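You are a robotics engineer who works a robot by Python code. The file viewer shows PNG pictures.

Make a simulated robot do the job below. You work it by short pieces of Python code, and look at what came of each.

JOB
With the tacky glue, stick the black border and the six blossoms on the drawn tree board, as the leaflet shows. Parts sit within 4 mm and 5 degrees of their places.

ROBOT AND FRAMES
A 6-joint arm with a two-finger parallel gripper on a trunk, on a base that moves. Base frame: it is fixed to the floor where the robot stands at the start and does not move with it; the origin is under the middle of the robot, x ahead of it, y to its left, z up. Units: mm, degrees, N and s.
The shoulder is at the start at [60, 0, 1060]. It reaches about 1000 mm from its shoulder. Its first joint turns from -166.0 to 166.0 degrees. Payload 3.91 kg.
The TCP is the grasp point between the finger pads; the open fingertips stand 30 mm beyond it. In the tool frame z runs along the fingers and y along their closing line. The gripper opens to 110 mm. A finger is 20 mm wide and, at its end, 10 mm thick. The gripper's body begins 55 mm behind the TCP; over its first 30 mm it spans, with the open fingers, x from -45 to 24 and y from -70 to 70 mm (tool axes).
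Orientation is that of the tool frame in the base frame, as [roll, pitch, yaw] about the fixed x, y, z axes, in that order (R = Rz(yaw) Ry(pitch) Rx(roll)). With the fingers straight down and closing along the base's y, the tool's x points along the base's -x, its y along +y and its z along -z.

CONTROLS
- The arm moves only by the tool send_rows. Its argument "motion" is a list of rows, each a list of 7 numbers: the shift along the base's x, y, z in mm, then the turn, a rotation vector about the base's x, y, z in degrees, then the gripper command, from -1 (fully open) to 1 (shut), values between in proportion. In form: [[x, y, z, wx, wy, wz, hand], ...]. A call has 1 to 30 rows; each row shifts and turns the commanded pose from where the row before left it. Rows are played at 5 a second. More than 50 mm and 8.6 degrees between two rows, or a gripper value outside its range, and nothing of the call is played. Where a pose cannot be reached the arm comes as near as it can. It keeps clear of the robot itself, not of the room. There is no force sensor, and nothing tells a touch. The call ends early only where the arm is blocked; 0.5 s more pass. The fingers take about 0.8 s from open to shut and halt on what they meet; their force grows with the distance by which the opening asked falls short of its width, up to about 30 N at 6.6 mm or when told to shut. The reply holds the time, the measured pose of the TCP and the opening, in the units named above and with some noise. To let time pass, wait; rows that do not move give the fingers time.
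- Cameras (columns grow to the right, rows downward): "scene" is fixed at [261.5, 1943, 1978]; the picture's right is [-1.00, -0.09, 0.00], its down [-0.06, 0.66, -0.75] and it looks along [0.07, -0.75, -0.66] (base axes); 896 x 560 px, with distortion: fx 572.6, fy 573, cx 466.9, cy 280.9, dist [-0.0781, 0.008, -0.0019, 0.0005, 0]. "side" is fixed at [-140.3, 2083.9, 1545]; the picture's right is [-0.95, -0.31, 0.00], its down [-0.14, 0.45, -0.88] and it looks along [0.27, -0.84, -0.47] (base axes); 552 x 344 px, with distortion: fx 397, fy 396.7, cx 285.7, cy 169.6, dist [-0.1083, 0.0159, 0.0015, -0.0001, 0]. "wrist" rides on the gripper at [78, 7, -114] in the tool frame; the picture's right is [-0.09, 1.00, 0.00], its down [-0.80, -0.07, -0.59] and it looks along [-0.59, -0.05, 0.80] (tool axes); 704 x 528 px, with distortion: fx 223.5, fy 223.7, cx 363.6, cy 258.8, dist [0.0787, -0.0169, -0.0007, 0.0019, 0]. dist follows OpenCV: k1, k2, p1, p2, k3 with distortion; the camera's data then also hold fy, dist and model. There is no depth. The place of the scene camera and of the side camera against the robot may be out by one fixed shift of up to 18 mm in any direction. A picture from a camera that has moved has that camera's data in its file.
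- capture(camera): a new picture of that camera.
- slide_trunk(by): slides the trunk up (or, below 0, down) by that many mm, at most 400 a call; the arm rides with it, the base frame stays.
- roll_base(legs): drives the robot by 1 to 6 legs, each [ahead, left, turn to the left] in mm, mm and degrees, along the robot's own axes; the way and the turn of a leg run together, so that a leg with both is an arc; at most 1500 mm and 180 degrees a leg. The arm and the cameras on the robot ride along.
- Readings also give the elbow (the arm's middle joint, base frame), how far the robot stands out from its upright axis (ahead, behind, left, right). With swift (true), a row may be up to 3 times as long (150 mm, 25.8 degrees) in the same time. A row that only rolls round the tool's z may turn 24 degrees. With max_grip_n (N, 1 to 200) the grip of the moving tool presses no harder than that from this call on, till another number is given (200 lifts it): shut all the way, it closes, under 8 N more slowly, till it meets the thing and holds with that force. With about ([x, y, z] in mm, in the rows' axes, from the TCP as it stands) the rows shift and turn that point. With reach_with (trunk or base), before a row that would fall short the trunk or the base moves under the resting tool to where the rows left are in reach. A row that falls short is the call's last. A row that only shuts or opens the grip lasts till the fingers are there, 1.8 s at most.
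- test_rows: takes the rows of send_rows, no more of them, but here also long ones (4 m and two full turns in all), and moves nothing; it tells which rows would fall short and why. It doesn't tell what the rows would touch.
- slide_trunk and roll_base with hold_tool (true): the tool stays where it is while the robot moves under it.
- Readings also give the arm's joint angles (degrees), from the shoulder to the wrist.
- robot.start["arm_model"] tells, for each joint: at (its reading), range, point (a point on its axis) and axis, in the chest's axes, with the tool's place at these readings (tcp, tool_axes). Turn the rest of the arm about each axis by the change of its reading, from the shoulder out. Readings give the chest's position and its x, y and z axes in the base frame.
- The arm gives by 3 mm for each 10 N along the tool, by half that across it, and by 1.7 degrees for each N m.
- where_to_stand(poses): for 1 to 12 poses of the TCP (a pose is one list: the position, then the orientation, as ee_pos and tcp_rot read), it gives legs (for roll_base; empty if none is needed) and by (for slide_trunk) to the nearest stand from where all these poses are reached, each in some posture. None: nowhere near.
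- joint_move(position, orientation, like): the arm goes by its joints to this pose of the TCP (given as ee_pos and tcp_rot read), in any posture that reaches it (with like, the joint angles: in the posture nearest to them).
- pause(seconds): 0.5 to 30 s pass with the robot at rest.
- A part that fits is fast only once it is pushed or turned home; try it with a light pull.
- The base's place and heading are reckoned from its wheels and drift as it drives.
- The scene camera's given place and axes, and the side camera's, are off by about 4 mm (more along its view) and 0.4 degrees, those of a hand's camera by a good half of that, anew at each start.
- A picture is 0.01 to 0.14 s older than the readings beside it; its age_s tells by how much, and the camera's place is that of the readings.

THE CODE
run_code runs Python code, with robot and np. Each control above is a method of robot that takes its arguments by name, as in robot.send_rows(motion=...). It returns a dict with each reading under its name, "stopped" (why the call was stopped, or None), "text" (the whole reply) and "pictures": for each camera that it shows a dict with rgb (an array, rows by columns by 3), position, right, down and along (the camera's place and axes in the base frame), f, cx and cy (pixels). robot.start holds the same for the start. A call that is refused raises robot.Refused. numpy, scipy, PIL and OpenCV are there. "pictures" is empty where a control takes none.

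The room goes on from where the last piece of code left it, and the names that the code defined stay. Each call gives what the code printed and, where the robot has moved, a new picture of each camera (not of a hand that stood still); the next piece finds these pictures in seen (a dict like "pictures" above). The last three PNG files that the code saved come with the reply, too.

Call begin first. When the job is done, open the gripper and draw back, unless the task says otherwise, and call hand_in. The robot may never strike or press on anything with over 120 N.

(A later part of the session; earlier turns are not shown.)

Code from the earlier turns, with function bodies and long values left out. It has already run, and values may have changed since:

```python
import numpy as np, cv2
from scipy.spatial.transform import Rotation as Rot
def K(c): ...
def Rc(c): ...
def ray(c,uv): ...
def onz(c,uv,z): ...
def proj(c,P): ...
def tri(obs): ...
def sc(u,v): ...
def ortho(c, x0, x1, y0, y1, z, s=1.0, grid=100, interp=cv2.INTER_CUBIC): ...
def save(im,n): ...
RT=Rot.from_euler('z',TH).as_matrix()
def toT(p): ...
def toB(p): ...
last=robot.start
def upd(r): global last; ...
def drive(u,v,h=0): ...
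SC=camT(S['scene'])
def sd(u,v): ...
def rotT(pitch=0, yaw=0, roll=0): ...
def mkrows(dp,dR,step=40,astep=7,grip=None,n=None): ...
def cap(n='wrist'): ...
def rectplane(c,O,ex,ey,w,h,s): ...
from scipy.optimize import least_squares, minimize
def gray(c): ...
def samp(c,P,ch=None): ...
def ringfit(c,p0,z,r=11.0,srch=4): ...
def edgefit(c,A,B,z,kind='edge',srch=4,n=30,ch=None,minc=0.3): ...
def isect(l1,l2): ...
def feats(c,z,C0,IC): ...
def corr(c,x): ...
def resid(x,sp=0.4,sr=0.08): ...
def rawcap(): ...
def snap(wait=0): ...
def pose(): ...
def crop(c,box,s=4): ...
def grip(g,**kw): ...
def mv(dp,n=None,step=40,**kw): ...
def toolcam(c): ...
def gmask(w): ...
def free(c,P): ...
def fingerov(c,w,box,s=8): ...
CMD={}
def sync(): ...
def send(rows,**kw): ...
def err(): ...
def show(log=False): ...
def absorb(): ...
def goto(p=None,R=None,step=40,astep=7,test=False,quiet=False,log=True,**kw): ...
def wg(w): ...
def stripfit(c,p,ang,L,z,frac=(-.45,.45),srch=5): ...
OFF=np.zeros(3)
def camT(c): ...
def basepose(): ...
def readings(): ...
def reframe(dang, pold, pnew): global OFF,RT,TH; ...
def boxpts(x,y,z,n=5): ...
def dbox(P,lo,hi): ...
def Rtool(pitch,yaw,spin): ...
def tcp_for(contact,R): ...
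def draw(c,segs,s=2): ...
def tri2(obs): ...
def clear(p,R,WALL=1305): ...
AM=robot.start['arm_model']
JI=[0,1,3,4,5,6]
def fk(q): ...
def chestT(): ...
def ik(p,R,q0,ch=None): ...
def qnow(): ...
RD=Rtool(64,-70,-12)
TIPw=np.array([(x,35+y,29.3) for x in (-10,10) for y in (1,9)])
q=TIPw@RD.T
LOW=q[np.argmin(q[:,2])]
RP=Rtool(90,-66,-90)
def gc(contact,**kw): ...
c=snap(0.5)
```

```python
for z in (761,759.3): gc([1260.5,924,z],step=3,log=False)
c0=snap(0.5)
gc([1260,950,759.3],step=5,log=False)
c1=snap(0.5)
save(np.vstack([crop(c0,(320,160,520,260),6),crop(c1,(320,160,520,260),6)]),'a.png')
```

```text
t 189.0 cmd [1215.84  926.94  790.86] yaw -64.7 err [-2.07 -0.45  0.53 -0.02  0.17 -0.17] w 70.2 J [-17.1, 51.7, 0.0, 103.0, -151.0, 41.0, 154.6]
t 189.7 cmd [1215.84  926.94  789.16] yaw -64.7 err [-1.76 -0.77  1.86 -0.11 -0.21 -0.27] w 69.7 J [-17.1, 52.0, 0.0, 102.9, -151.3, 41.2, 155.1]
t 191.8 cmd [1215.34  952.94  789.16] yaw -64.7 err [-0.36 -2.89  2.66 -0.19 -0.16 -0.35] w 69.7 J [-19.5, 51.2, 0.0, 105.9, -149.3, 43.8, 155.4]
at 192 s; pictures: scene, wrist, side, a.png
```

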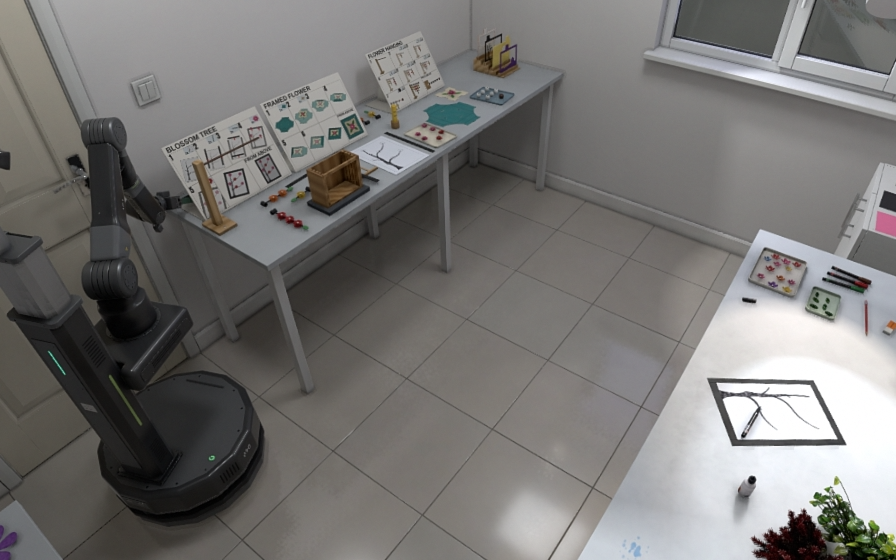

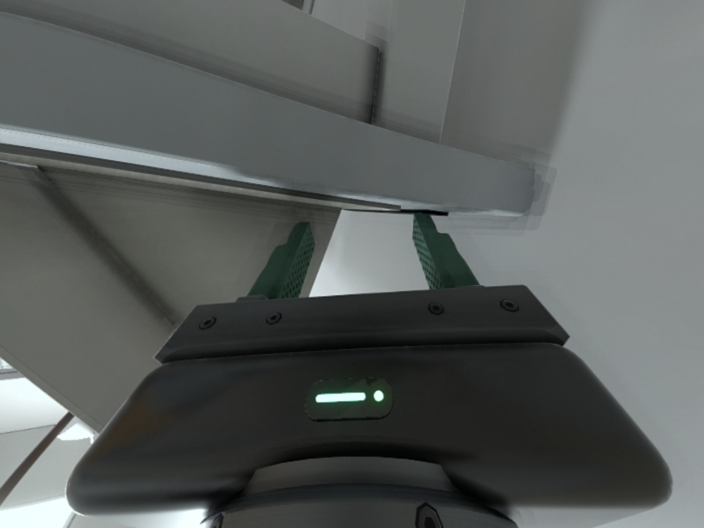

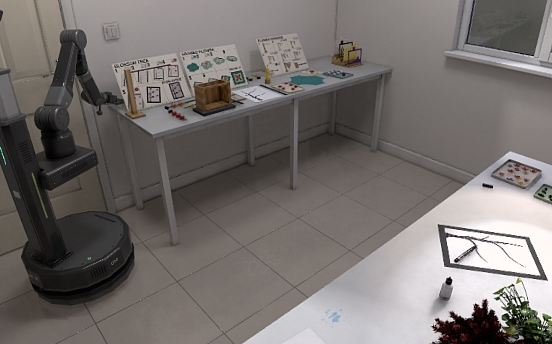

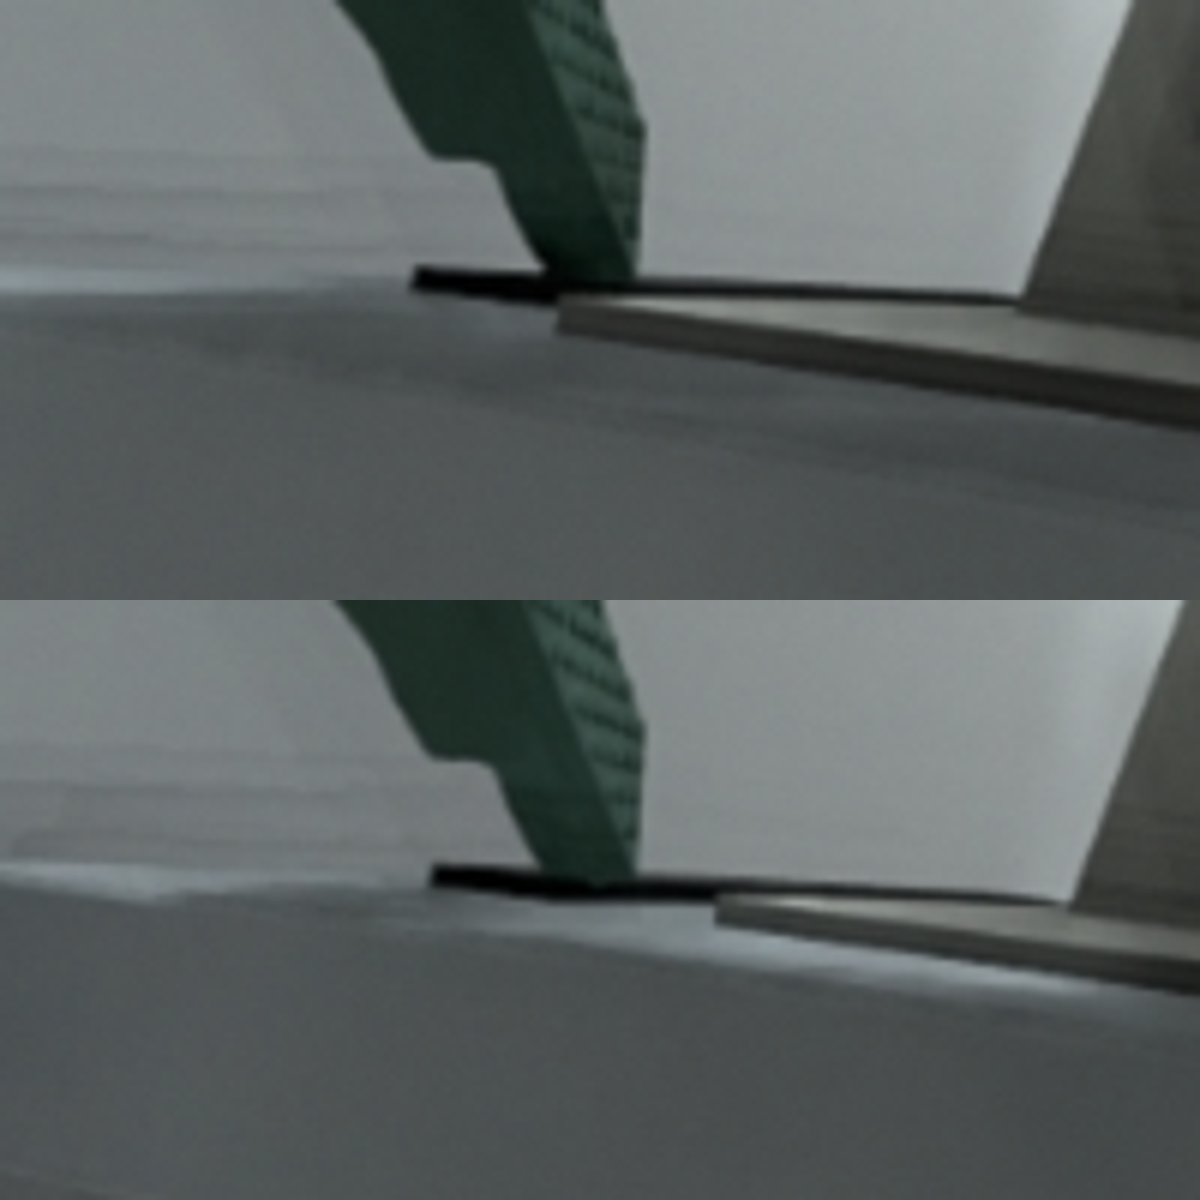

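```python
gc([1257,983,759.3],step=5,log=False)
gc([1257,983,772],step=5)
gc([1240,1020,850],step=15)
c=snap(0.5)
save(ortho(c,1150,1350,750,1100,763,4,grid=25),'a.png')
```

```text
t 193.9 cmd [1212.34  985.94  789.16] yaw -64.7 err [-1.9  -1.98  2.19 -0.22 -0.27 -0.31] w 70.1 J [-22.5, 50.1, 0.0, 110.5, -147.4, 47.3, 156.8]
t 194.8 cmd [1212.34  985.94  801.86] yaw -64.7 err [-1.09 -0.15  0.14  0.04  0.25 -0.23] w 70.2 J [-22.7, 48.3, 0.0, 110.8, -146.2, 45.8, 155.0]
t 196.6 cmd [1195.34 1022.94  879.86] yaw -64.7 err [-2.47 -1.04 -0.85 -0.01  0.25 -0.23] w 70.2 J [-25.8, 35.0, 0.0, 117.0, -137.8, 41.0, 147.2]
at 197 s; pictures: scene, wrist, side, a.png
```

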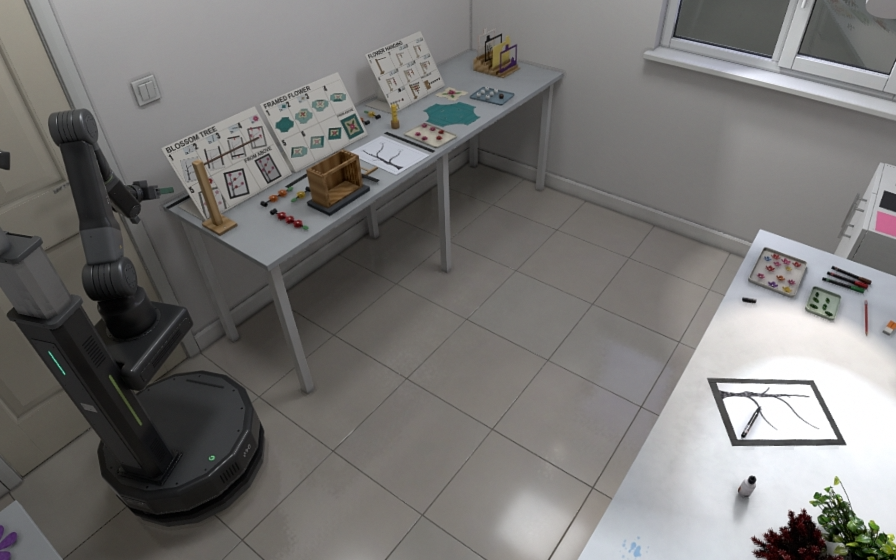

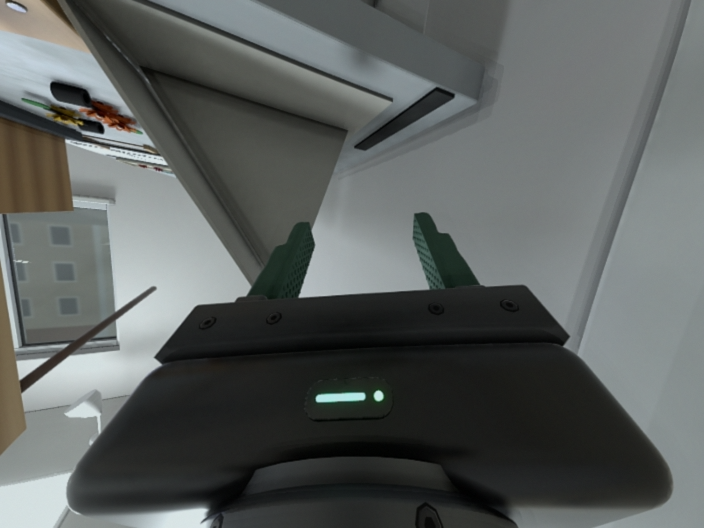

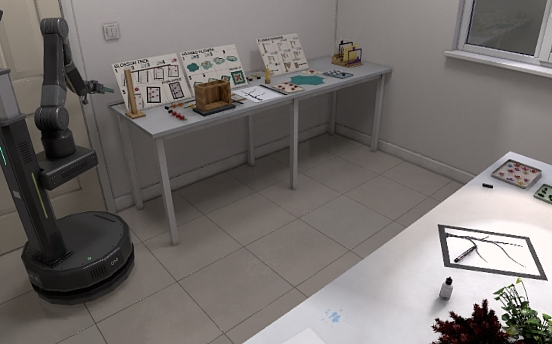

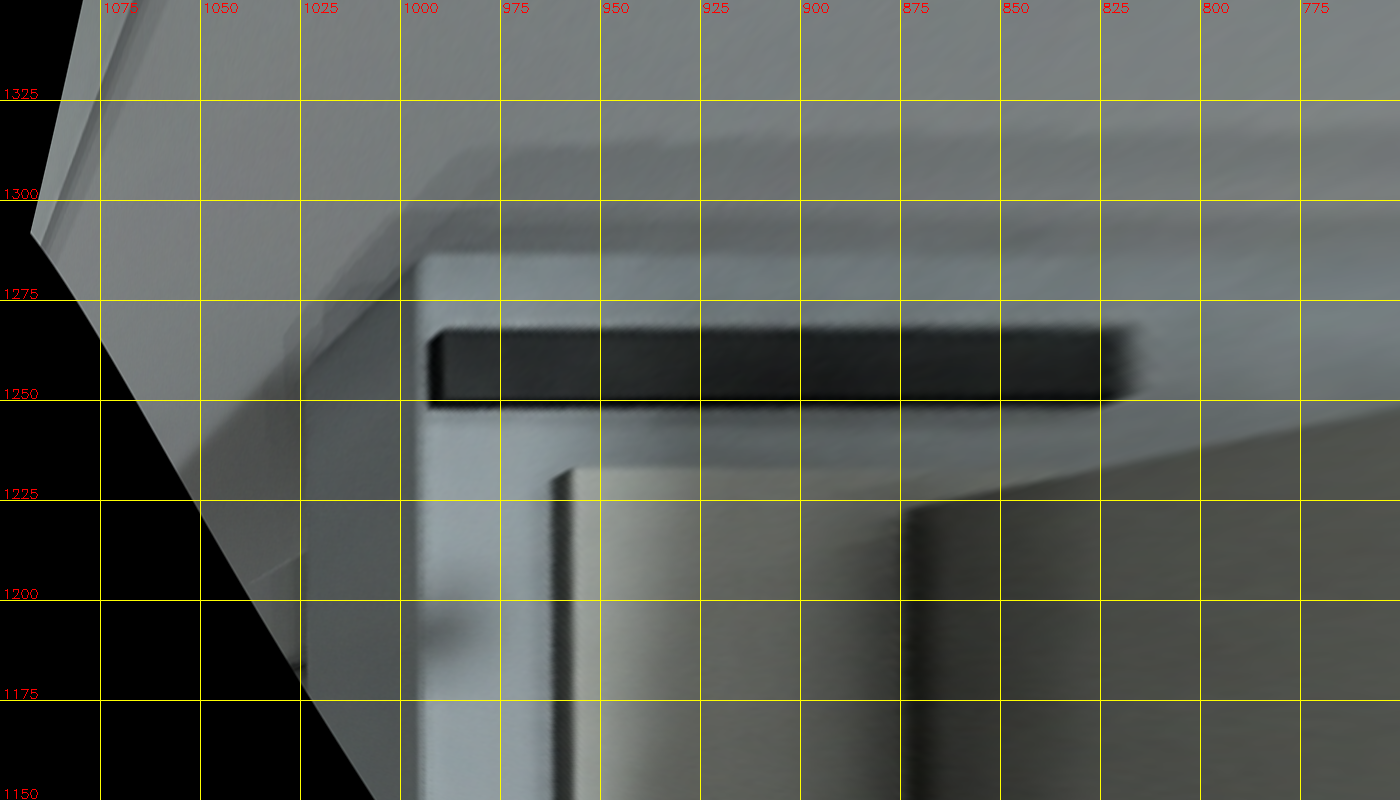

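```python
gc([1258,980,785],step=15)
gc([1259.5,934,772],step=10)
gc([1259.5,934,764],step=4,log=False); gc([1259.5,934,759.3],step=3,log=False)
gc([1254,983,759.3],step=5,log=False)
gc([1254,983,774],step=5)
gc([1235,1030,850],step=15)
gc([1215,1075,850],step=15)
c=snap(0.5)
save(ortho(c,1150,1350,800,1125,763,4,grid=25),'a.png')
```

```text
t 198.8 cmd [1213.34  982.94  814.86] yaw -64.7 err [-1.42 -0.08  0.98 -0.07  0.24 -0.34] w 70.2 J [-22.6, 46.5, 0.0, 110.5, -145.1, 44.0, 153.4]
t 200.3 cmd [1214.84  936.94  801.86] yaw -64.7 err [-0.41 -0.84  0.83 -0.01  0.32 -0.29] w 70.2 J [-18.0, 49.9, 0.0, 104.6, -149.6, 40.9, 153.7]
t 201.3 cmd [1214.84  936.94  793.86] yaw -64.7 err [-1.46 -0.59 -0.06 -0.07  0.31 -0.33] w 70.2 J [-18.0, 51.1, 0.0, 104.4, -150.2, 41.8, 154.5]
t 201.9 cmd [1214.84  936.94  789.16] yaw -64.7 err [-1.43 -0.49  2.93 -0.16 -0.   -0.22] w 70.2 J [-18.0, 51.4, 0.0, 104.4, -150.6, 42.2, 155.1]
t 204.3 cmd [1209.34  985.94  789.16] yaw -64.7 err [-0.74  0.02  2.94 -0.11 -0.04 -0.26] w 70.1 J [-22.3, 49.7, 0.0, 110.9, -147.7, 47.2, 156.7]
t 205.4 cmd [1209.34  985.94  803.86] yaw -64.7 err [-2.8  -0.26  0.29  0.01  0.22 -0.2 ] w 70.3 J [-22.3, 47.7, 0.0, 111.2, -146.7, 45.5, 155.1]
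t 207.2 cmd [1190.34 1032.94  879.86] yaw -64.7 err [-2.36 -1.11  0.45 -0.01  0.24 -0.18] w 70.3 J [-26.4, 34.2, 0.0, 118.7, -137.6, 41.8, 147.8]
t 208.9 cmd [1170.34 1077.94  879.86] yaw -64.7 err [-2.22 -2.48  0.08  0.    0.29 -0.22] w 70.3 J [-30.4, 31.7, 0.0, 125.2, -135.6, 45.9, 150.0]
at 209 s; pictures: scene, wrist, side, a.png
```

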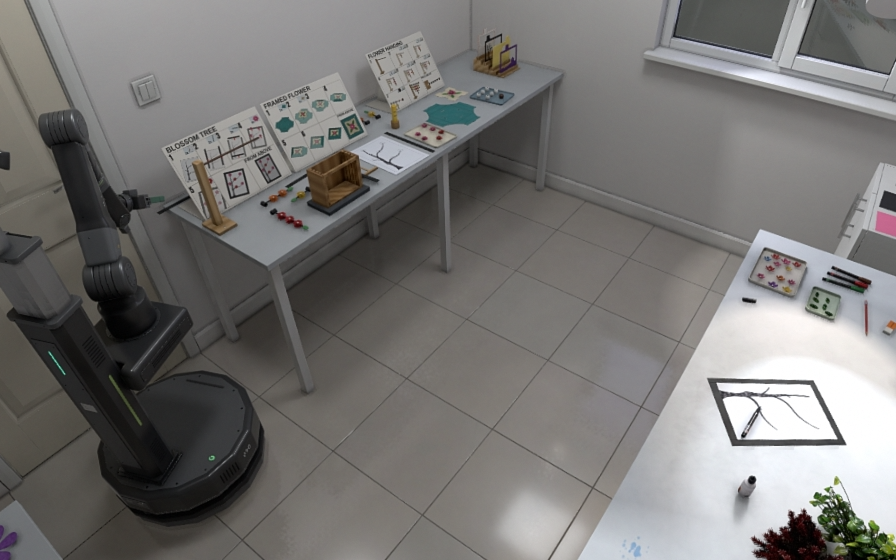

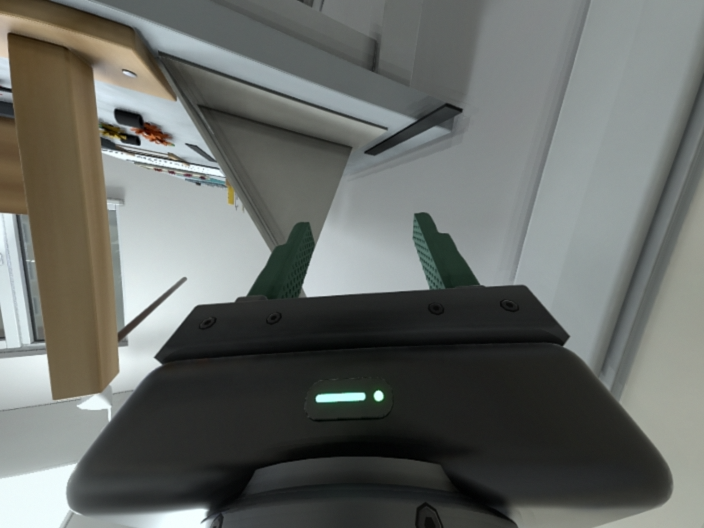

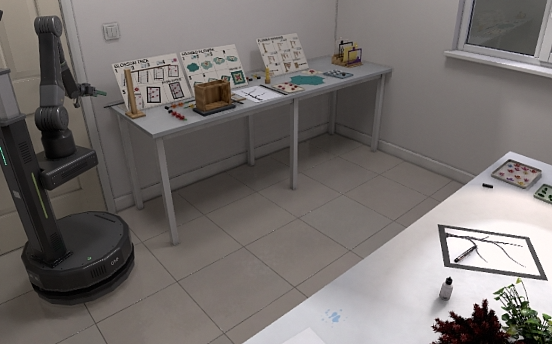

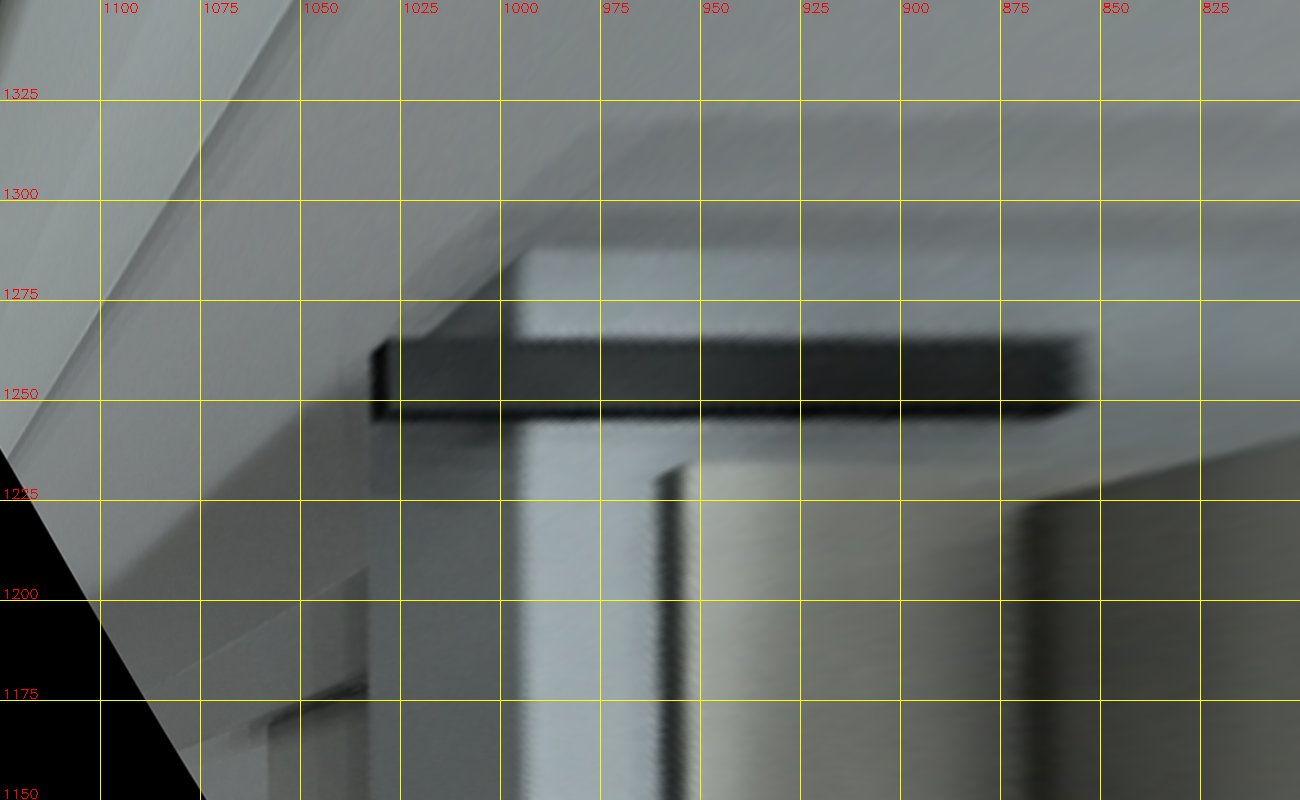

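```python
absorb()
goto([1175,1080,850],test=False)
goto([1190,1085,810],RP,test=True)
goto([1190,1085,810],RP,step=15,astep=5)
grip(wg(30))
goto([1215,1080,770],step=15)
goto([1228,1072,763.5],step=10)
c=snap(0.5); print(c['tp'],c['position'])
save(crop(c,(220,80,560,310),4),'a.png')
```

```text
absorb [-1.71 -0.89  0.35 -0.01  0.26 -0.23] 9
t 210.2 cmd [1175. 1080.  850.] yaw -64.9 err [-0.13 -2.48 -1.3  -0.01 -0.03 -0.07] w 70.3 J [-31.1, 37.1, 0.0, 124.9, -137.9, 49.8, 154.5]
every row is in reach
t 214.1 cmd [1190. 1085.  810.] yaw -78.3 err [ 0.56  1.27 -1.51  0.22 -0.15  0.09] w 70.3 J [-32.4, 60.2, 0.0, 123.8, -148.2, 93.3, 92.4]
width 30.4
t 218.4 cmd [1215. 1080.  770.] yaw -78.3 err [-1.27  0.35 -0.46  0.11  0.24  0.04] w 30.4 J [-34.2, 66.5, 0.0, 118.0, -146.5, 93.6, 92.4]
t 219.3 cmd [1228.  1072.   763.5] yaw -78.3 err [-0.71 -1.36 -0.09  0.11  0.16  0.01] w 30.4 J [-34.0, 67.1, 0.0, 115.1, -146.7, 91.8, 91.2]
[1227.21 1070.08  763.27] [1110.31 1141.46  755.42]
at 220 s; pictures: scene, wrist, side, a.png
```

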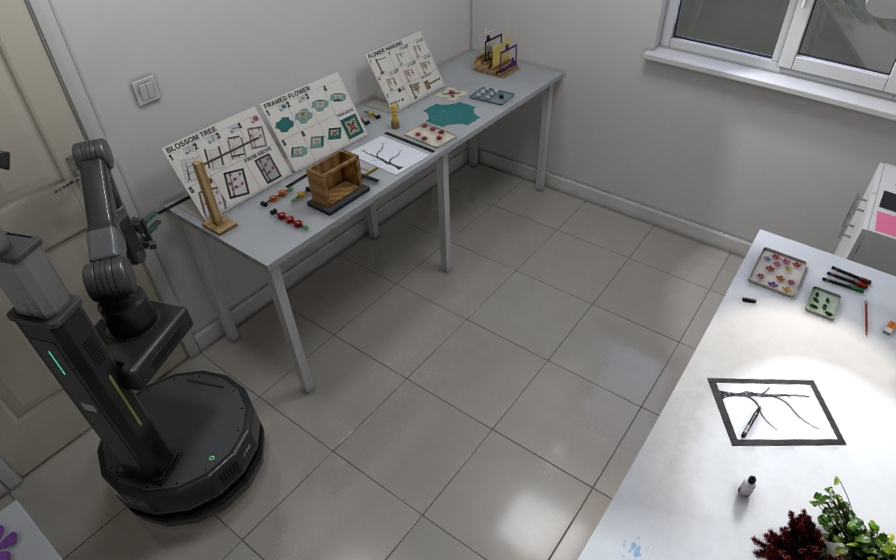

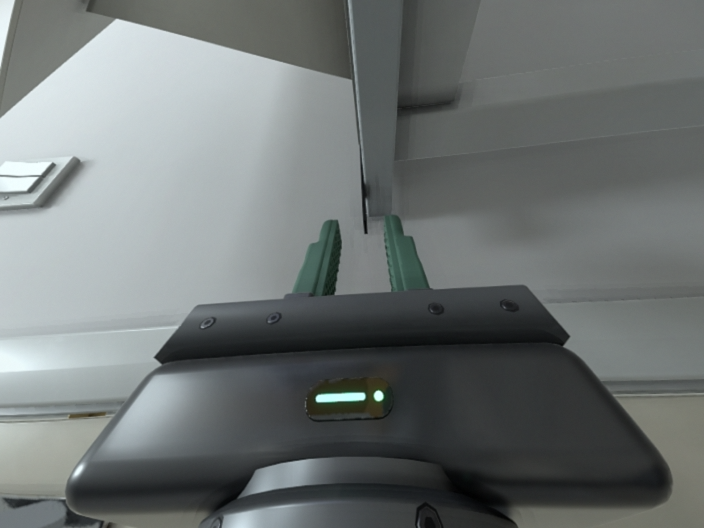

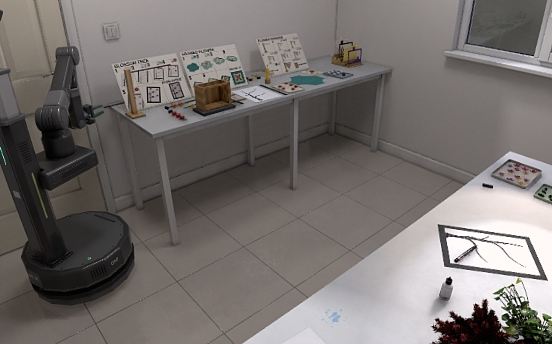

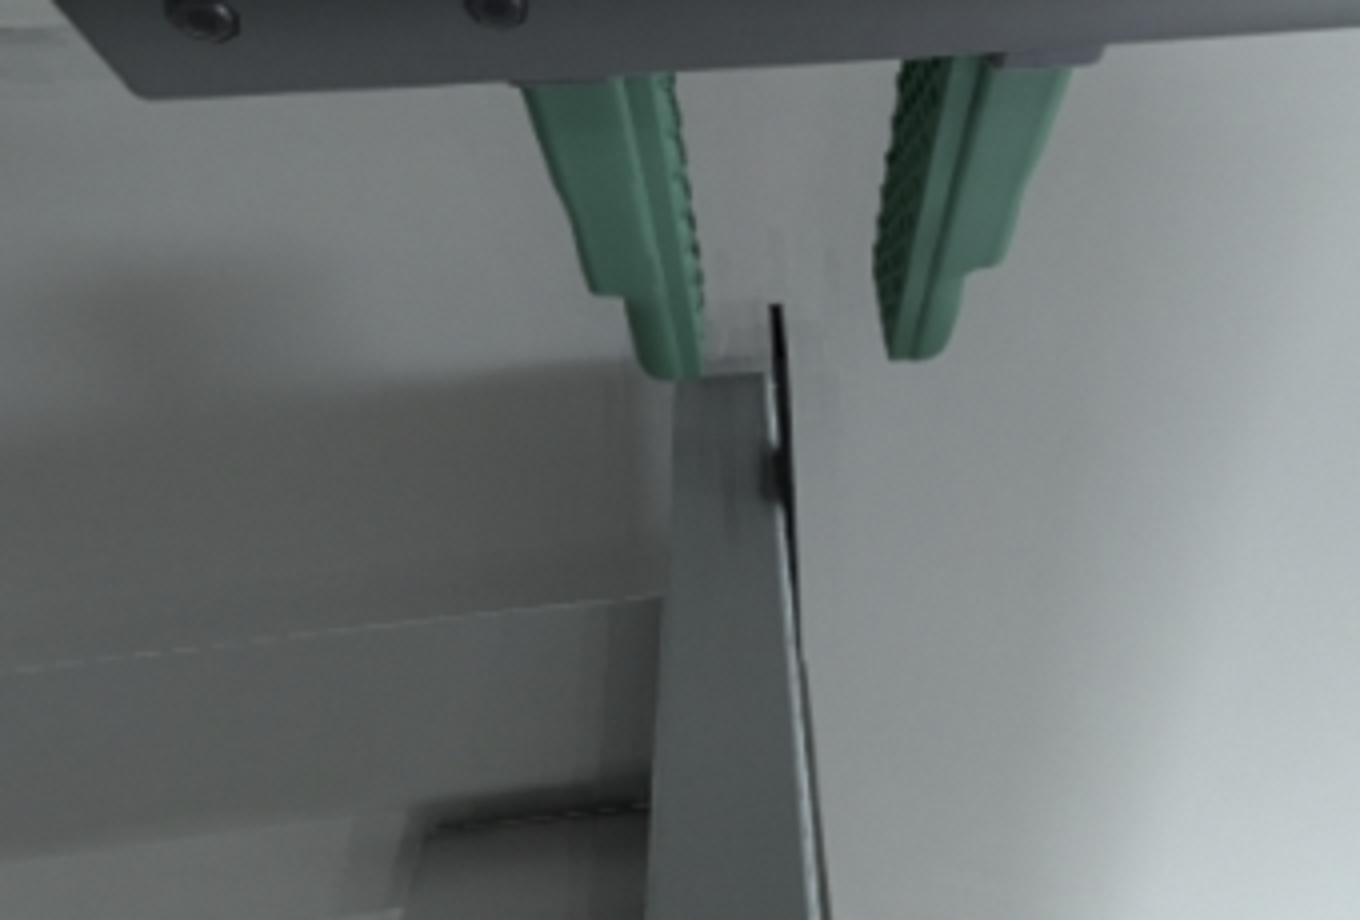

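```python
goto([1246.5,1033,763.3],step=8)
grip(wg(12))
c=snap(0.5); print(c['tp'])
save(crop(c,(300,160,420,280),8),'a.png')
```

```text
t 221.4 cmd [1246.5 1033.   763.3] yaw -78.3 err [-1.6  -0.04 -0.13  0.06  0.24  0.01] w 30.4 J [-30.4, 67.0, 0.0, 109.4, -150.3, 86.7, 88.1]
width 14.5
[1244.91 1033.54  763.7 ]
at 223 s; pictures: scene, wrist, side, a.png
```

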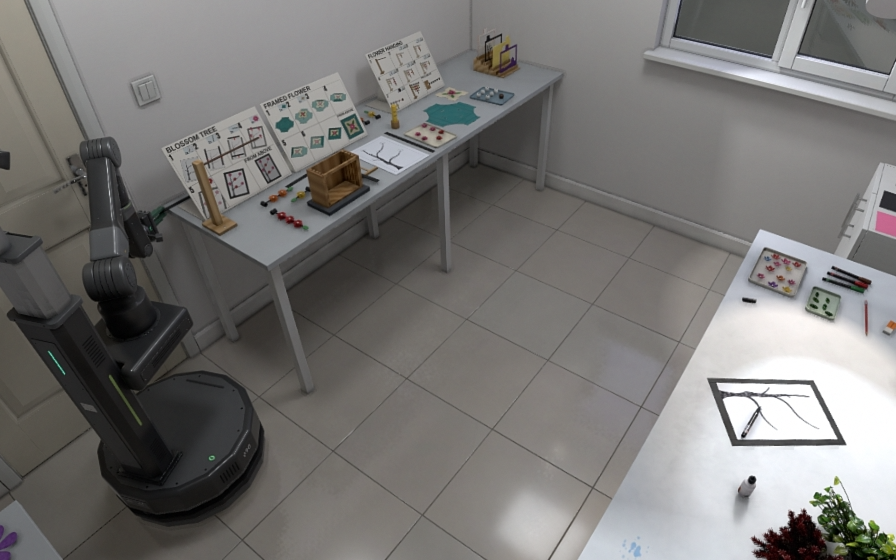

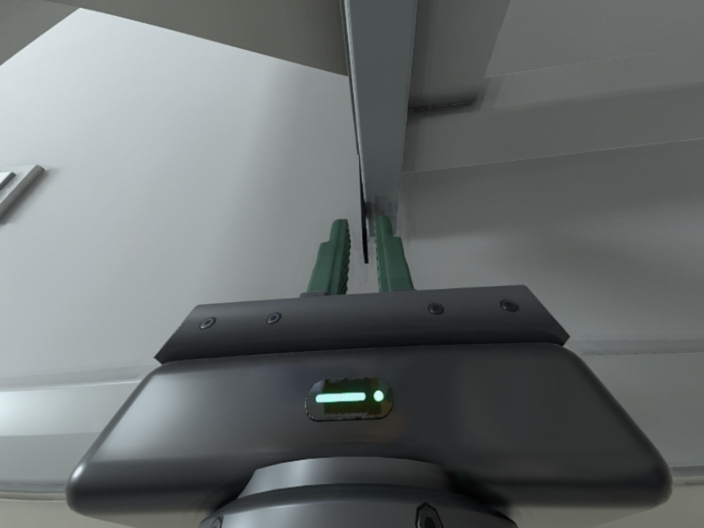

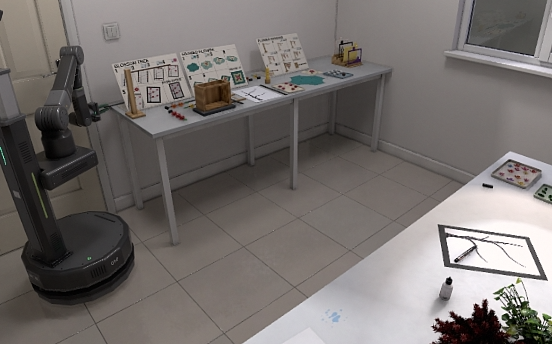

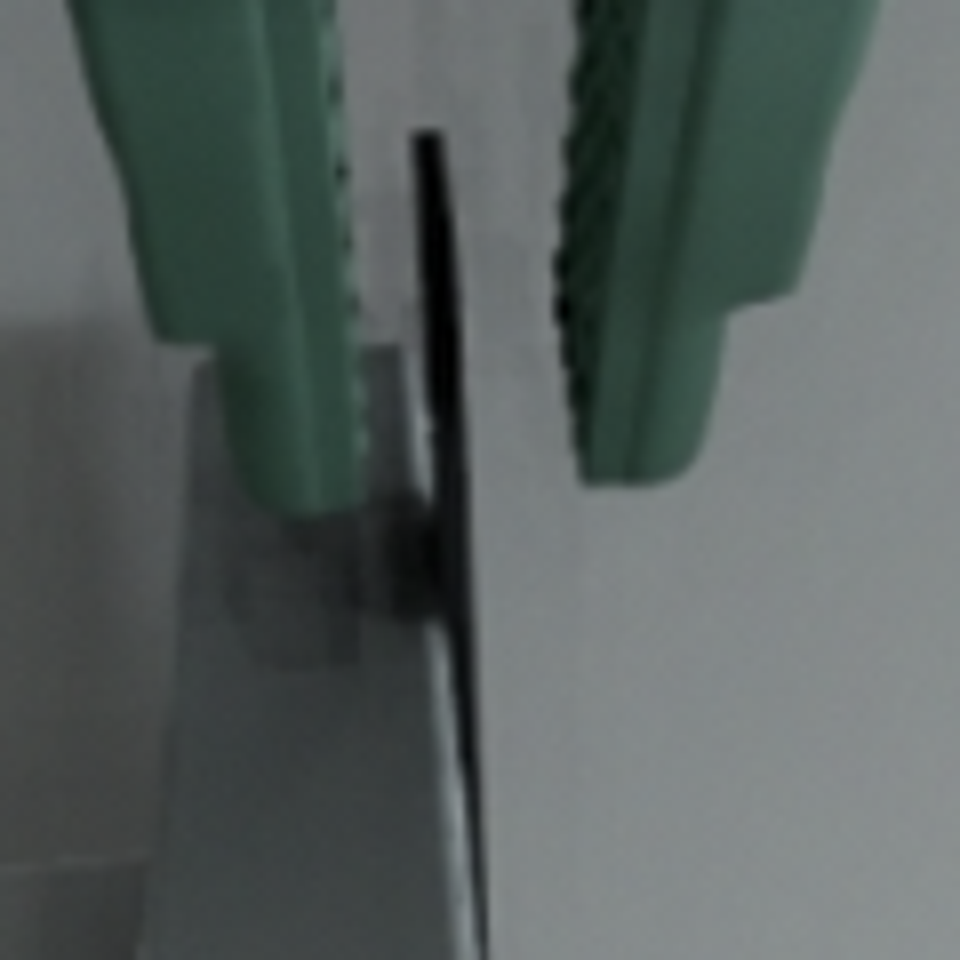

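```python
grip(wg(5)); grip(1,max_grip_n=15)
goto([1246.5,1040,780],step=5)
c0=snap(0.5)
goto([1238,1085,795],step=10)
goto([1190,1110,810],step=10)
c=snap(0.5)
save(np.hstack([crop(c0,(300,100,420,280),5),crop(c,(300,100,420,280),5)]),'a.png')
TH0=np.radians(-30.3); R0_=Rot.from_euler('z',TH0).as_matrix()
print(onz(SC,[[760,232],[580,558],[20,503],[63,558]],760))
```

```text
width 3.6
width 1.5
t 226.5 cmd [1246.5 1040.   780. ] yaw -78.3 err [-1.69  1.33  1.67  0.51  0.03  0.07] w 2.0 J [-31.3, 64.1, 0.0, 111.4, -149.3, 85.7, 88.0]
t 228.5 cmd [1238. 1085.  795.] yaw -78.3 err [-0.34 -0.02  1.41  0.12 -0.11  0.06] w 2.0 J [-37.1, 61.8, 0.0, 116.8, -143.6, 88.8, 89.4]
t 230.3 cmd [1190. 1110.  810.] yaw -78.3 err [-0.64  0.26 -0.38  0.14 -0.1   0.03] w 2.0 J [-36.7, 60.2, 0.0, 126.0, -143.8, 95.0, 94.0]
[[-660.03 -165.55  760.  ]
 [-655.99 1261.63  760.  ]
 [ 445.41 1930.23  760.  ]
 [ 235.47 1929.23  760.  ]]
at 231 s; pictures: scene, wrist, side, a.png
```

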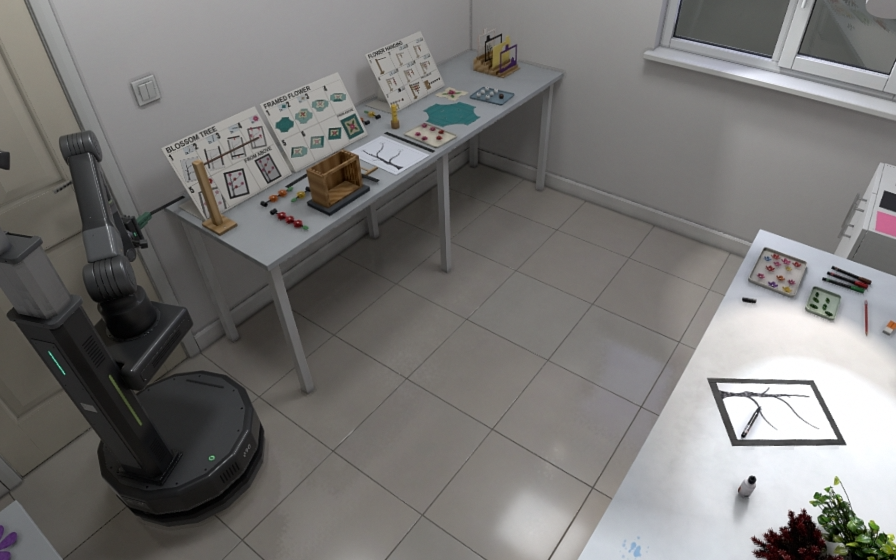

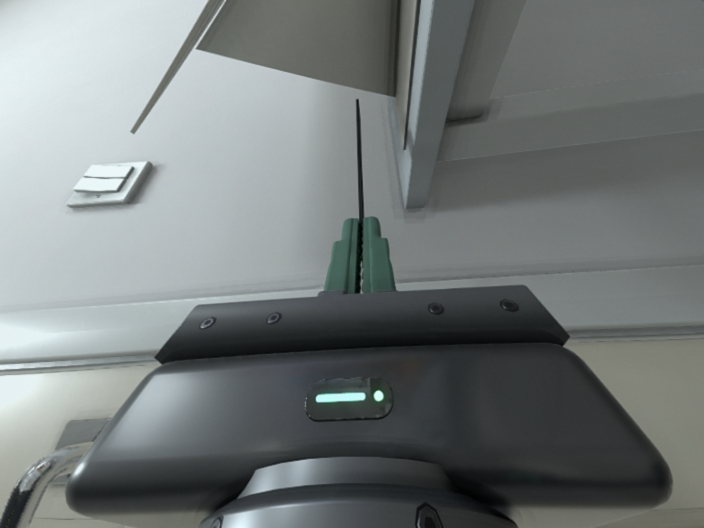

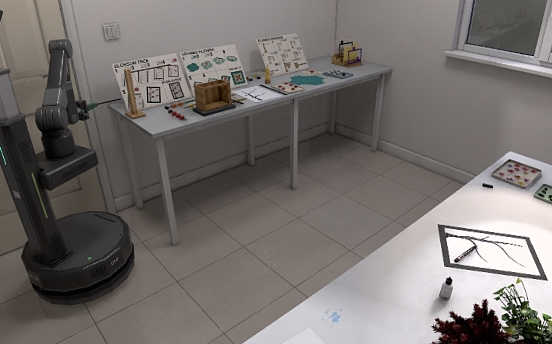

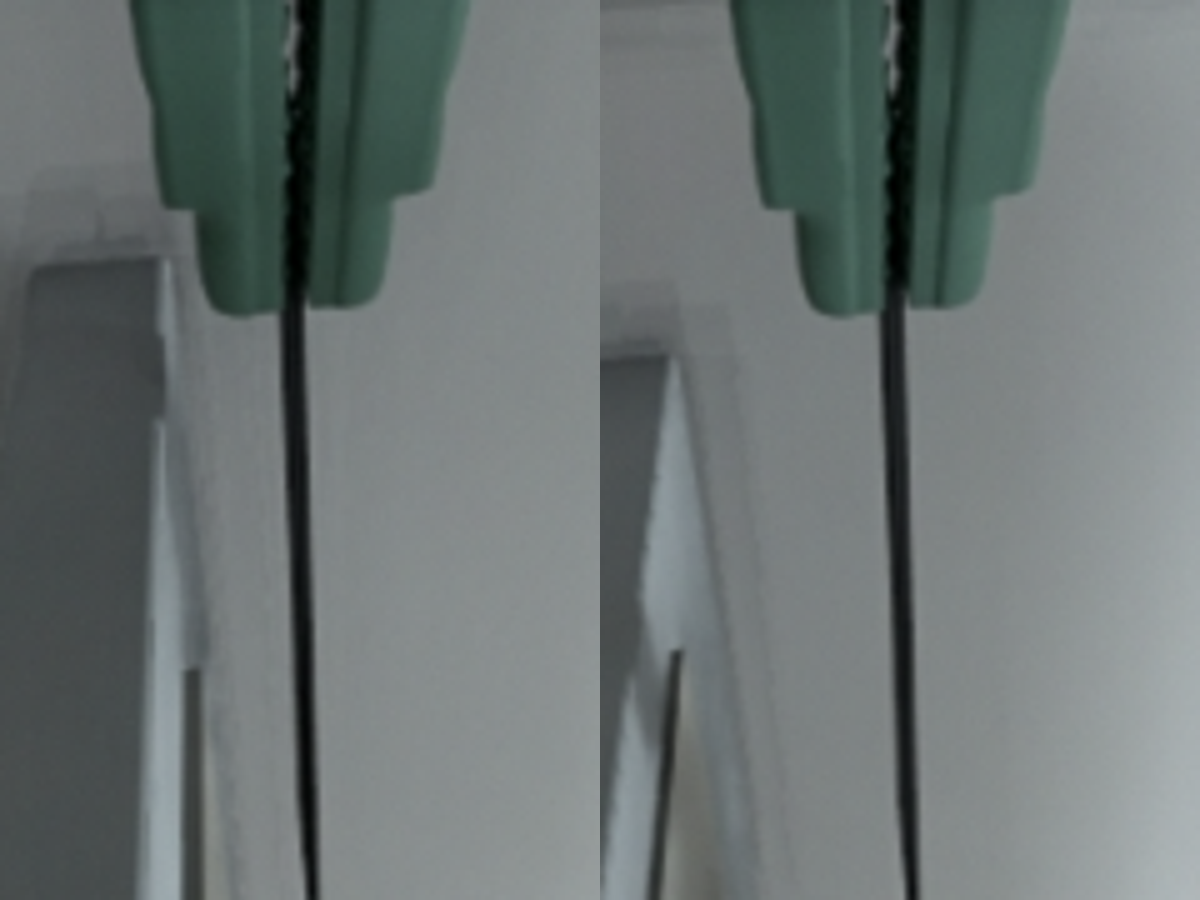

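```python
b=basepose()
drive(b[0]-30,b[1]+95,b[2]); sync(); show()
drive(b[0]-400,b[1]+90,b[2]); sync(); show()
drive(b[0]-400,b[1]+10,b[2]); sync(); show()
c=snap(0.5)
```

```text
base [ 766.82 1551.66  -66.56]
t 232.1 cmd [1159.07 1206.02  808.63] yaw -21.0 err [0. 0. 0. 0. 0. 0.] w 2.0 J [-36.7, 60.3, 0.0, 126.0, -143.8, 95.0, 94.0]
base [ 396.4  1549.45  -66.76]
t 234.5 cmd [ 787.96 1202.44  809.52] yaw -35.7 err [0. 0. 0. 0. 0. 0.] w 2.0 J [-36.7, 60.3, 0.0, 126.0, -143.8, 95.0, 94.0]
base [ 395.11 1469.03  -66.56]
t 235.9 cmd [ 789.26 1123.69  809.57] yaw -36.8 err [0. 0. 0. 0. 0. 0.] w 2.0 J [-36.7, 60.3, 0.0, 126.0, -143.8, 95.0, 94.0]
at 236 s; pictures: scene, wrist, side
```

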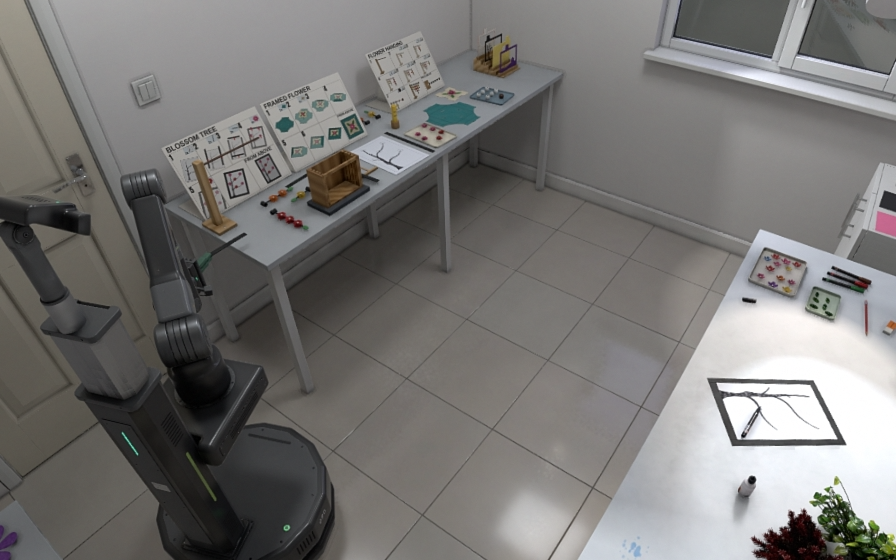

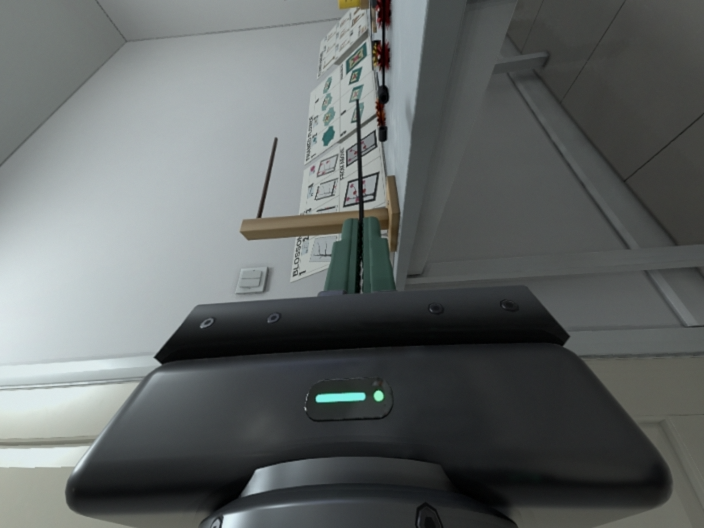

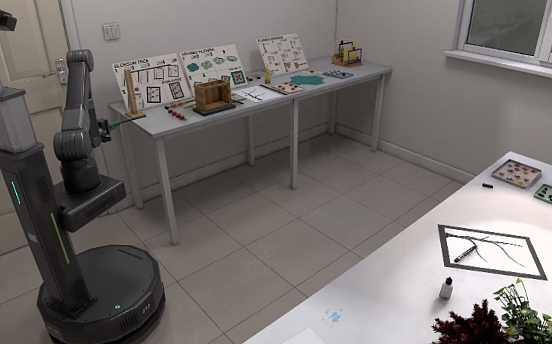

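```python
goto([820,1075,900],RP,step=15)
c=snap(0.5)
save(ortho(c,640,1100,740,1100,761.5,2.5,grid=25),'a.png')
l=edgefit(c,[720,992],[920,992],761.5,'edge',srch=10); print(l[0],l[1]*57.3)
```

```text
t 238.5 cmd [ 820. 1075.  900.] yaw -21.5 err [-1.24 -1.07  0.78  0.27 -0.19  0.15] w 2.0 J [-31.7, 44.4, 0.0, 120.2, -148.0, 76.8, 82.2]
[844.14 989.88 761.5 ] [57.3   0.17  0.  ]
at 239 s; pictures: scene, wrist, side, a.png
```

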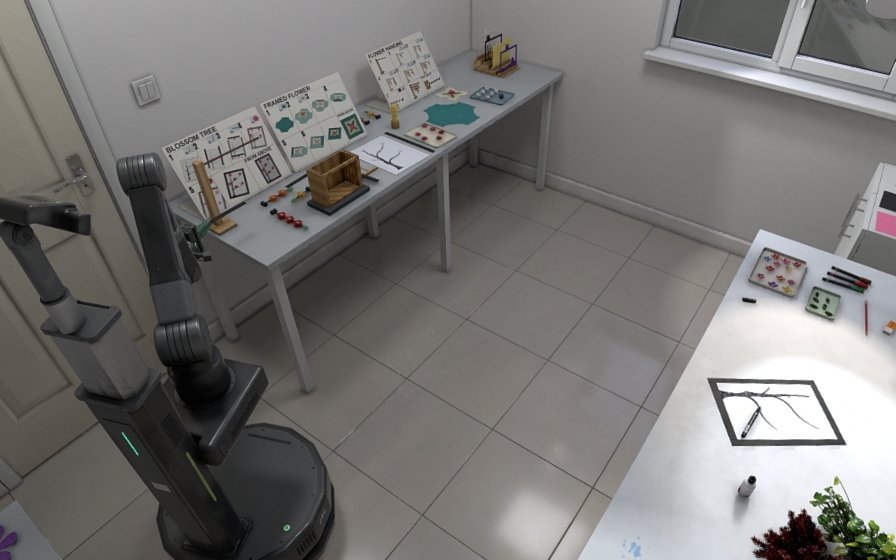

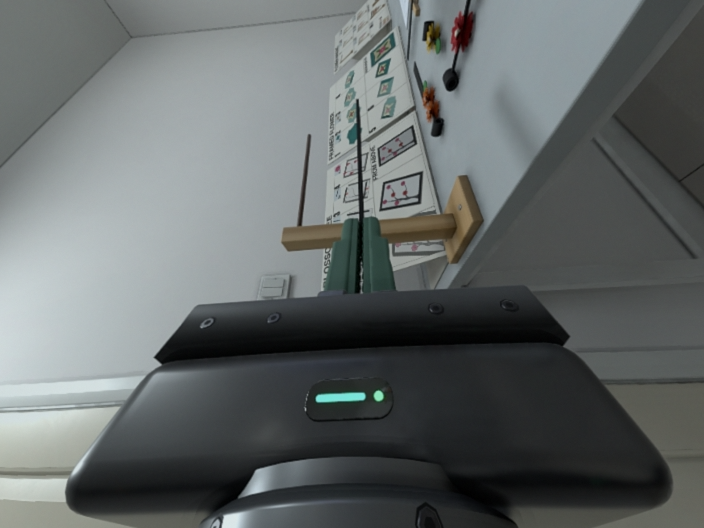

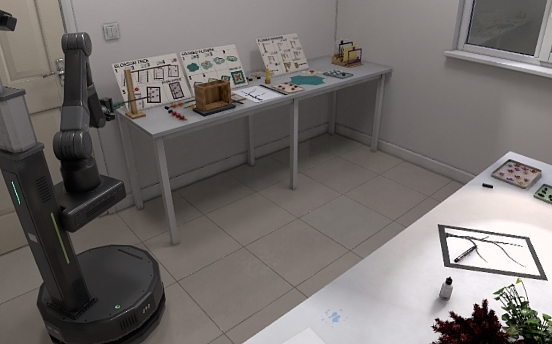

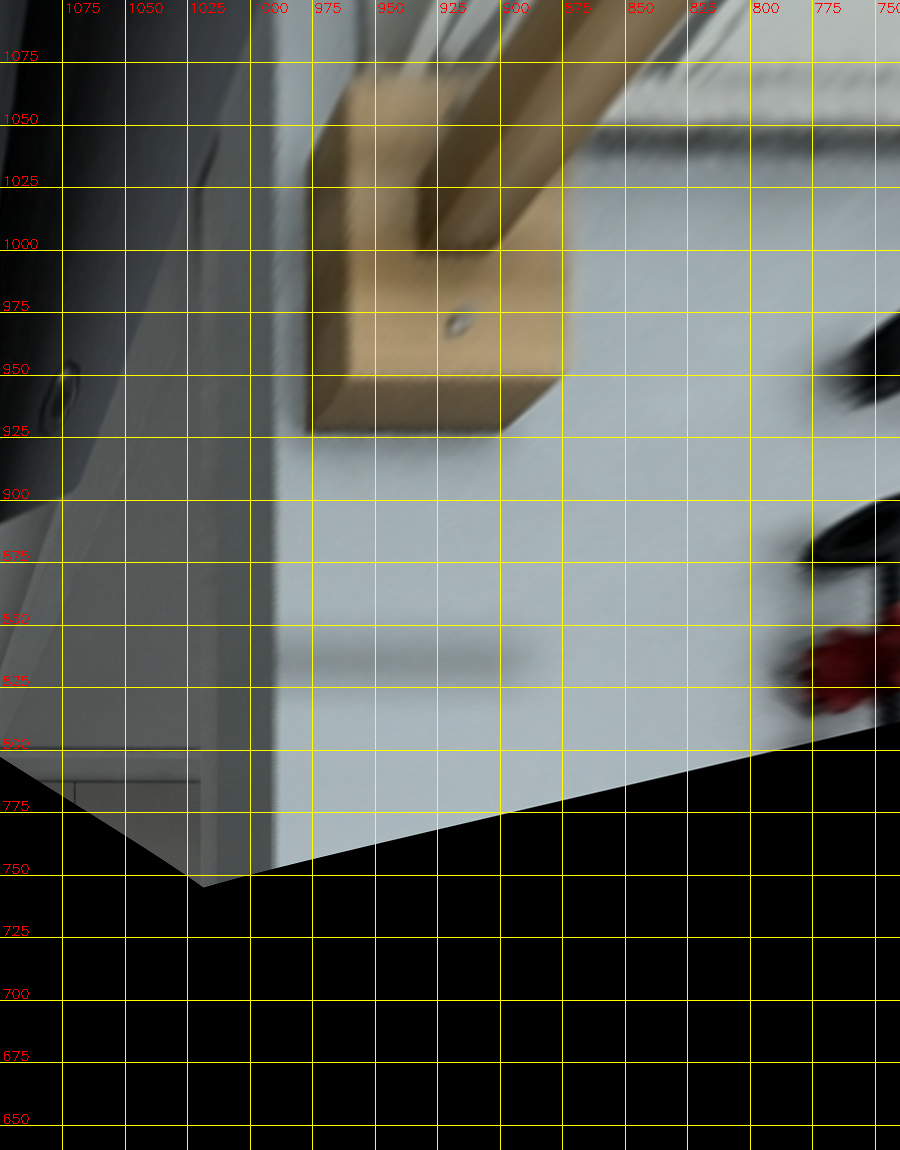

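```python
goto([800,1050,800],step=15)
goto([800,1033,775],step=8)
goto([800,1033,766],step=4)
c0=snap(0.5)
goto([800,1033,762.5],step=2,log=False)
c1=snap(0.5)
save(np.hstack([crop(c0,(320,80,420,280),5),crop(c1,(320,80,420,280),5)]),'a.png')
```

```text
t 240.8 cmd [ 800. 1050.  800.] yaw -21.5 err [-2.   -0.63  0.42  0.2  -0.17  0.14] w 2.0 J [-25.8, 61.2, 0.0, 117.5, -154.9, 88.8, 89.8]
t 241.9 cmd [ 800. 1033.  775.] yaw -21.5 err [ 0.31 -0.7  -1.41  0.17 -0.14  0.17] w 2.0 J [-23.7, 65.4, 0.0, 114.1, -157.0, 89.5, 90.1]
t 242.8 cmd [ 800. 1033.  766.] yaw -21.5 err [-0.23 -0.62 -0.33  0.16 -0.13  0.14] w 2.0 J [-23.7, 66.7, 0.0, 113.7, -157.1, 90.4, 90.4]
t 244.0 cmd [ 800.  1033.   762.5] yaw -21.5 err [-1.46 -0.84  0.34  0.12 -0.18  0.12] w 2.0 J [-23.6, 67.2, 0.0, 113.5, -157.1, 90.7, 90.6]
at 245 s; pictures: scene, wrist, side, a.png
```

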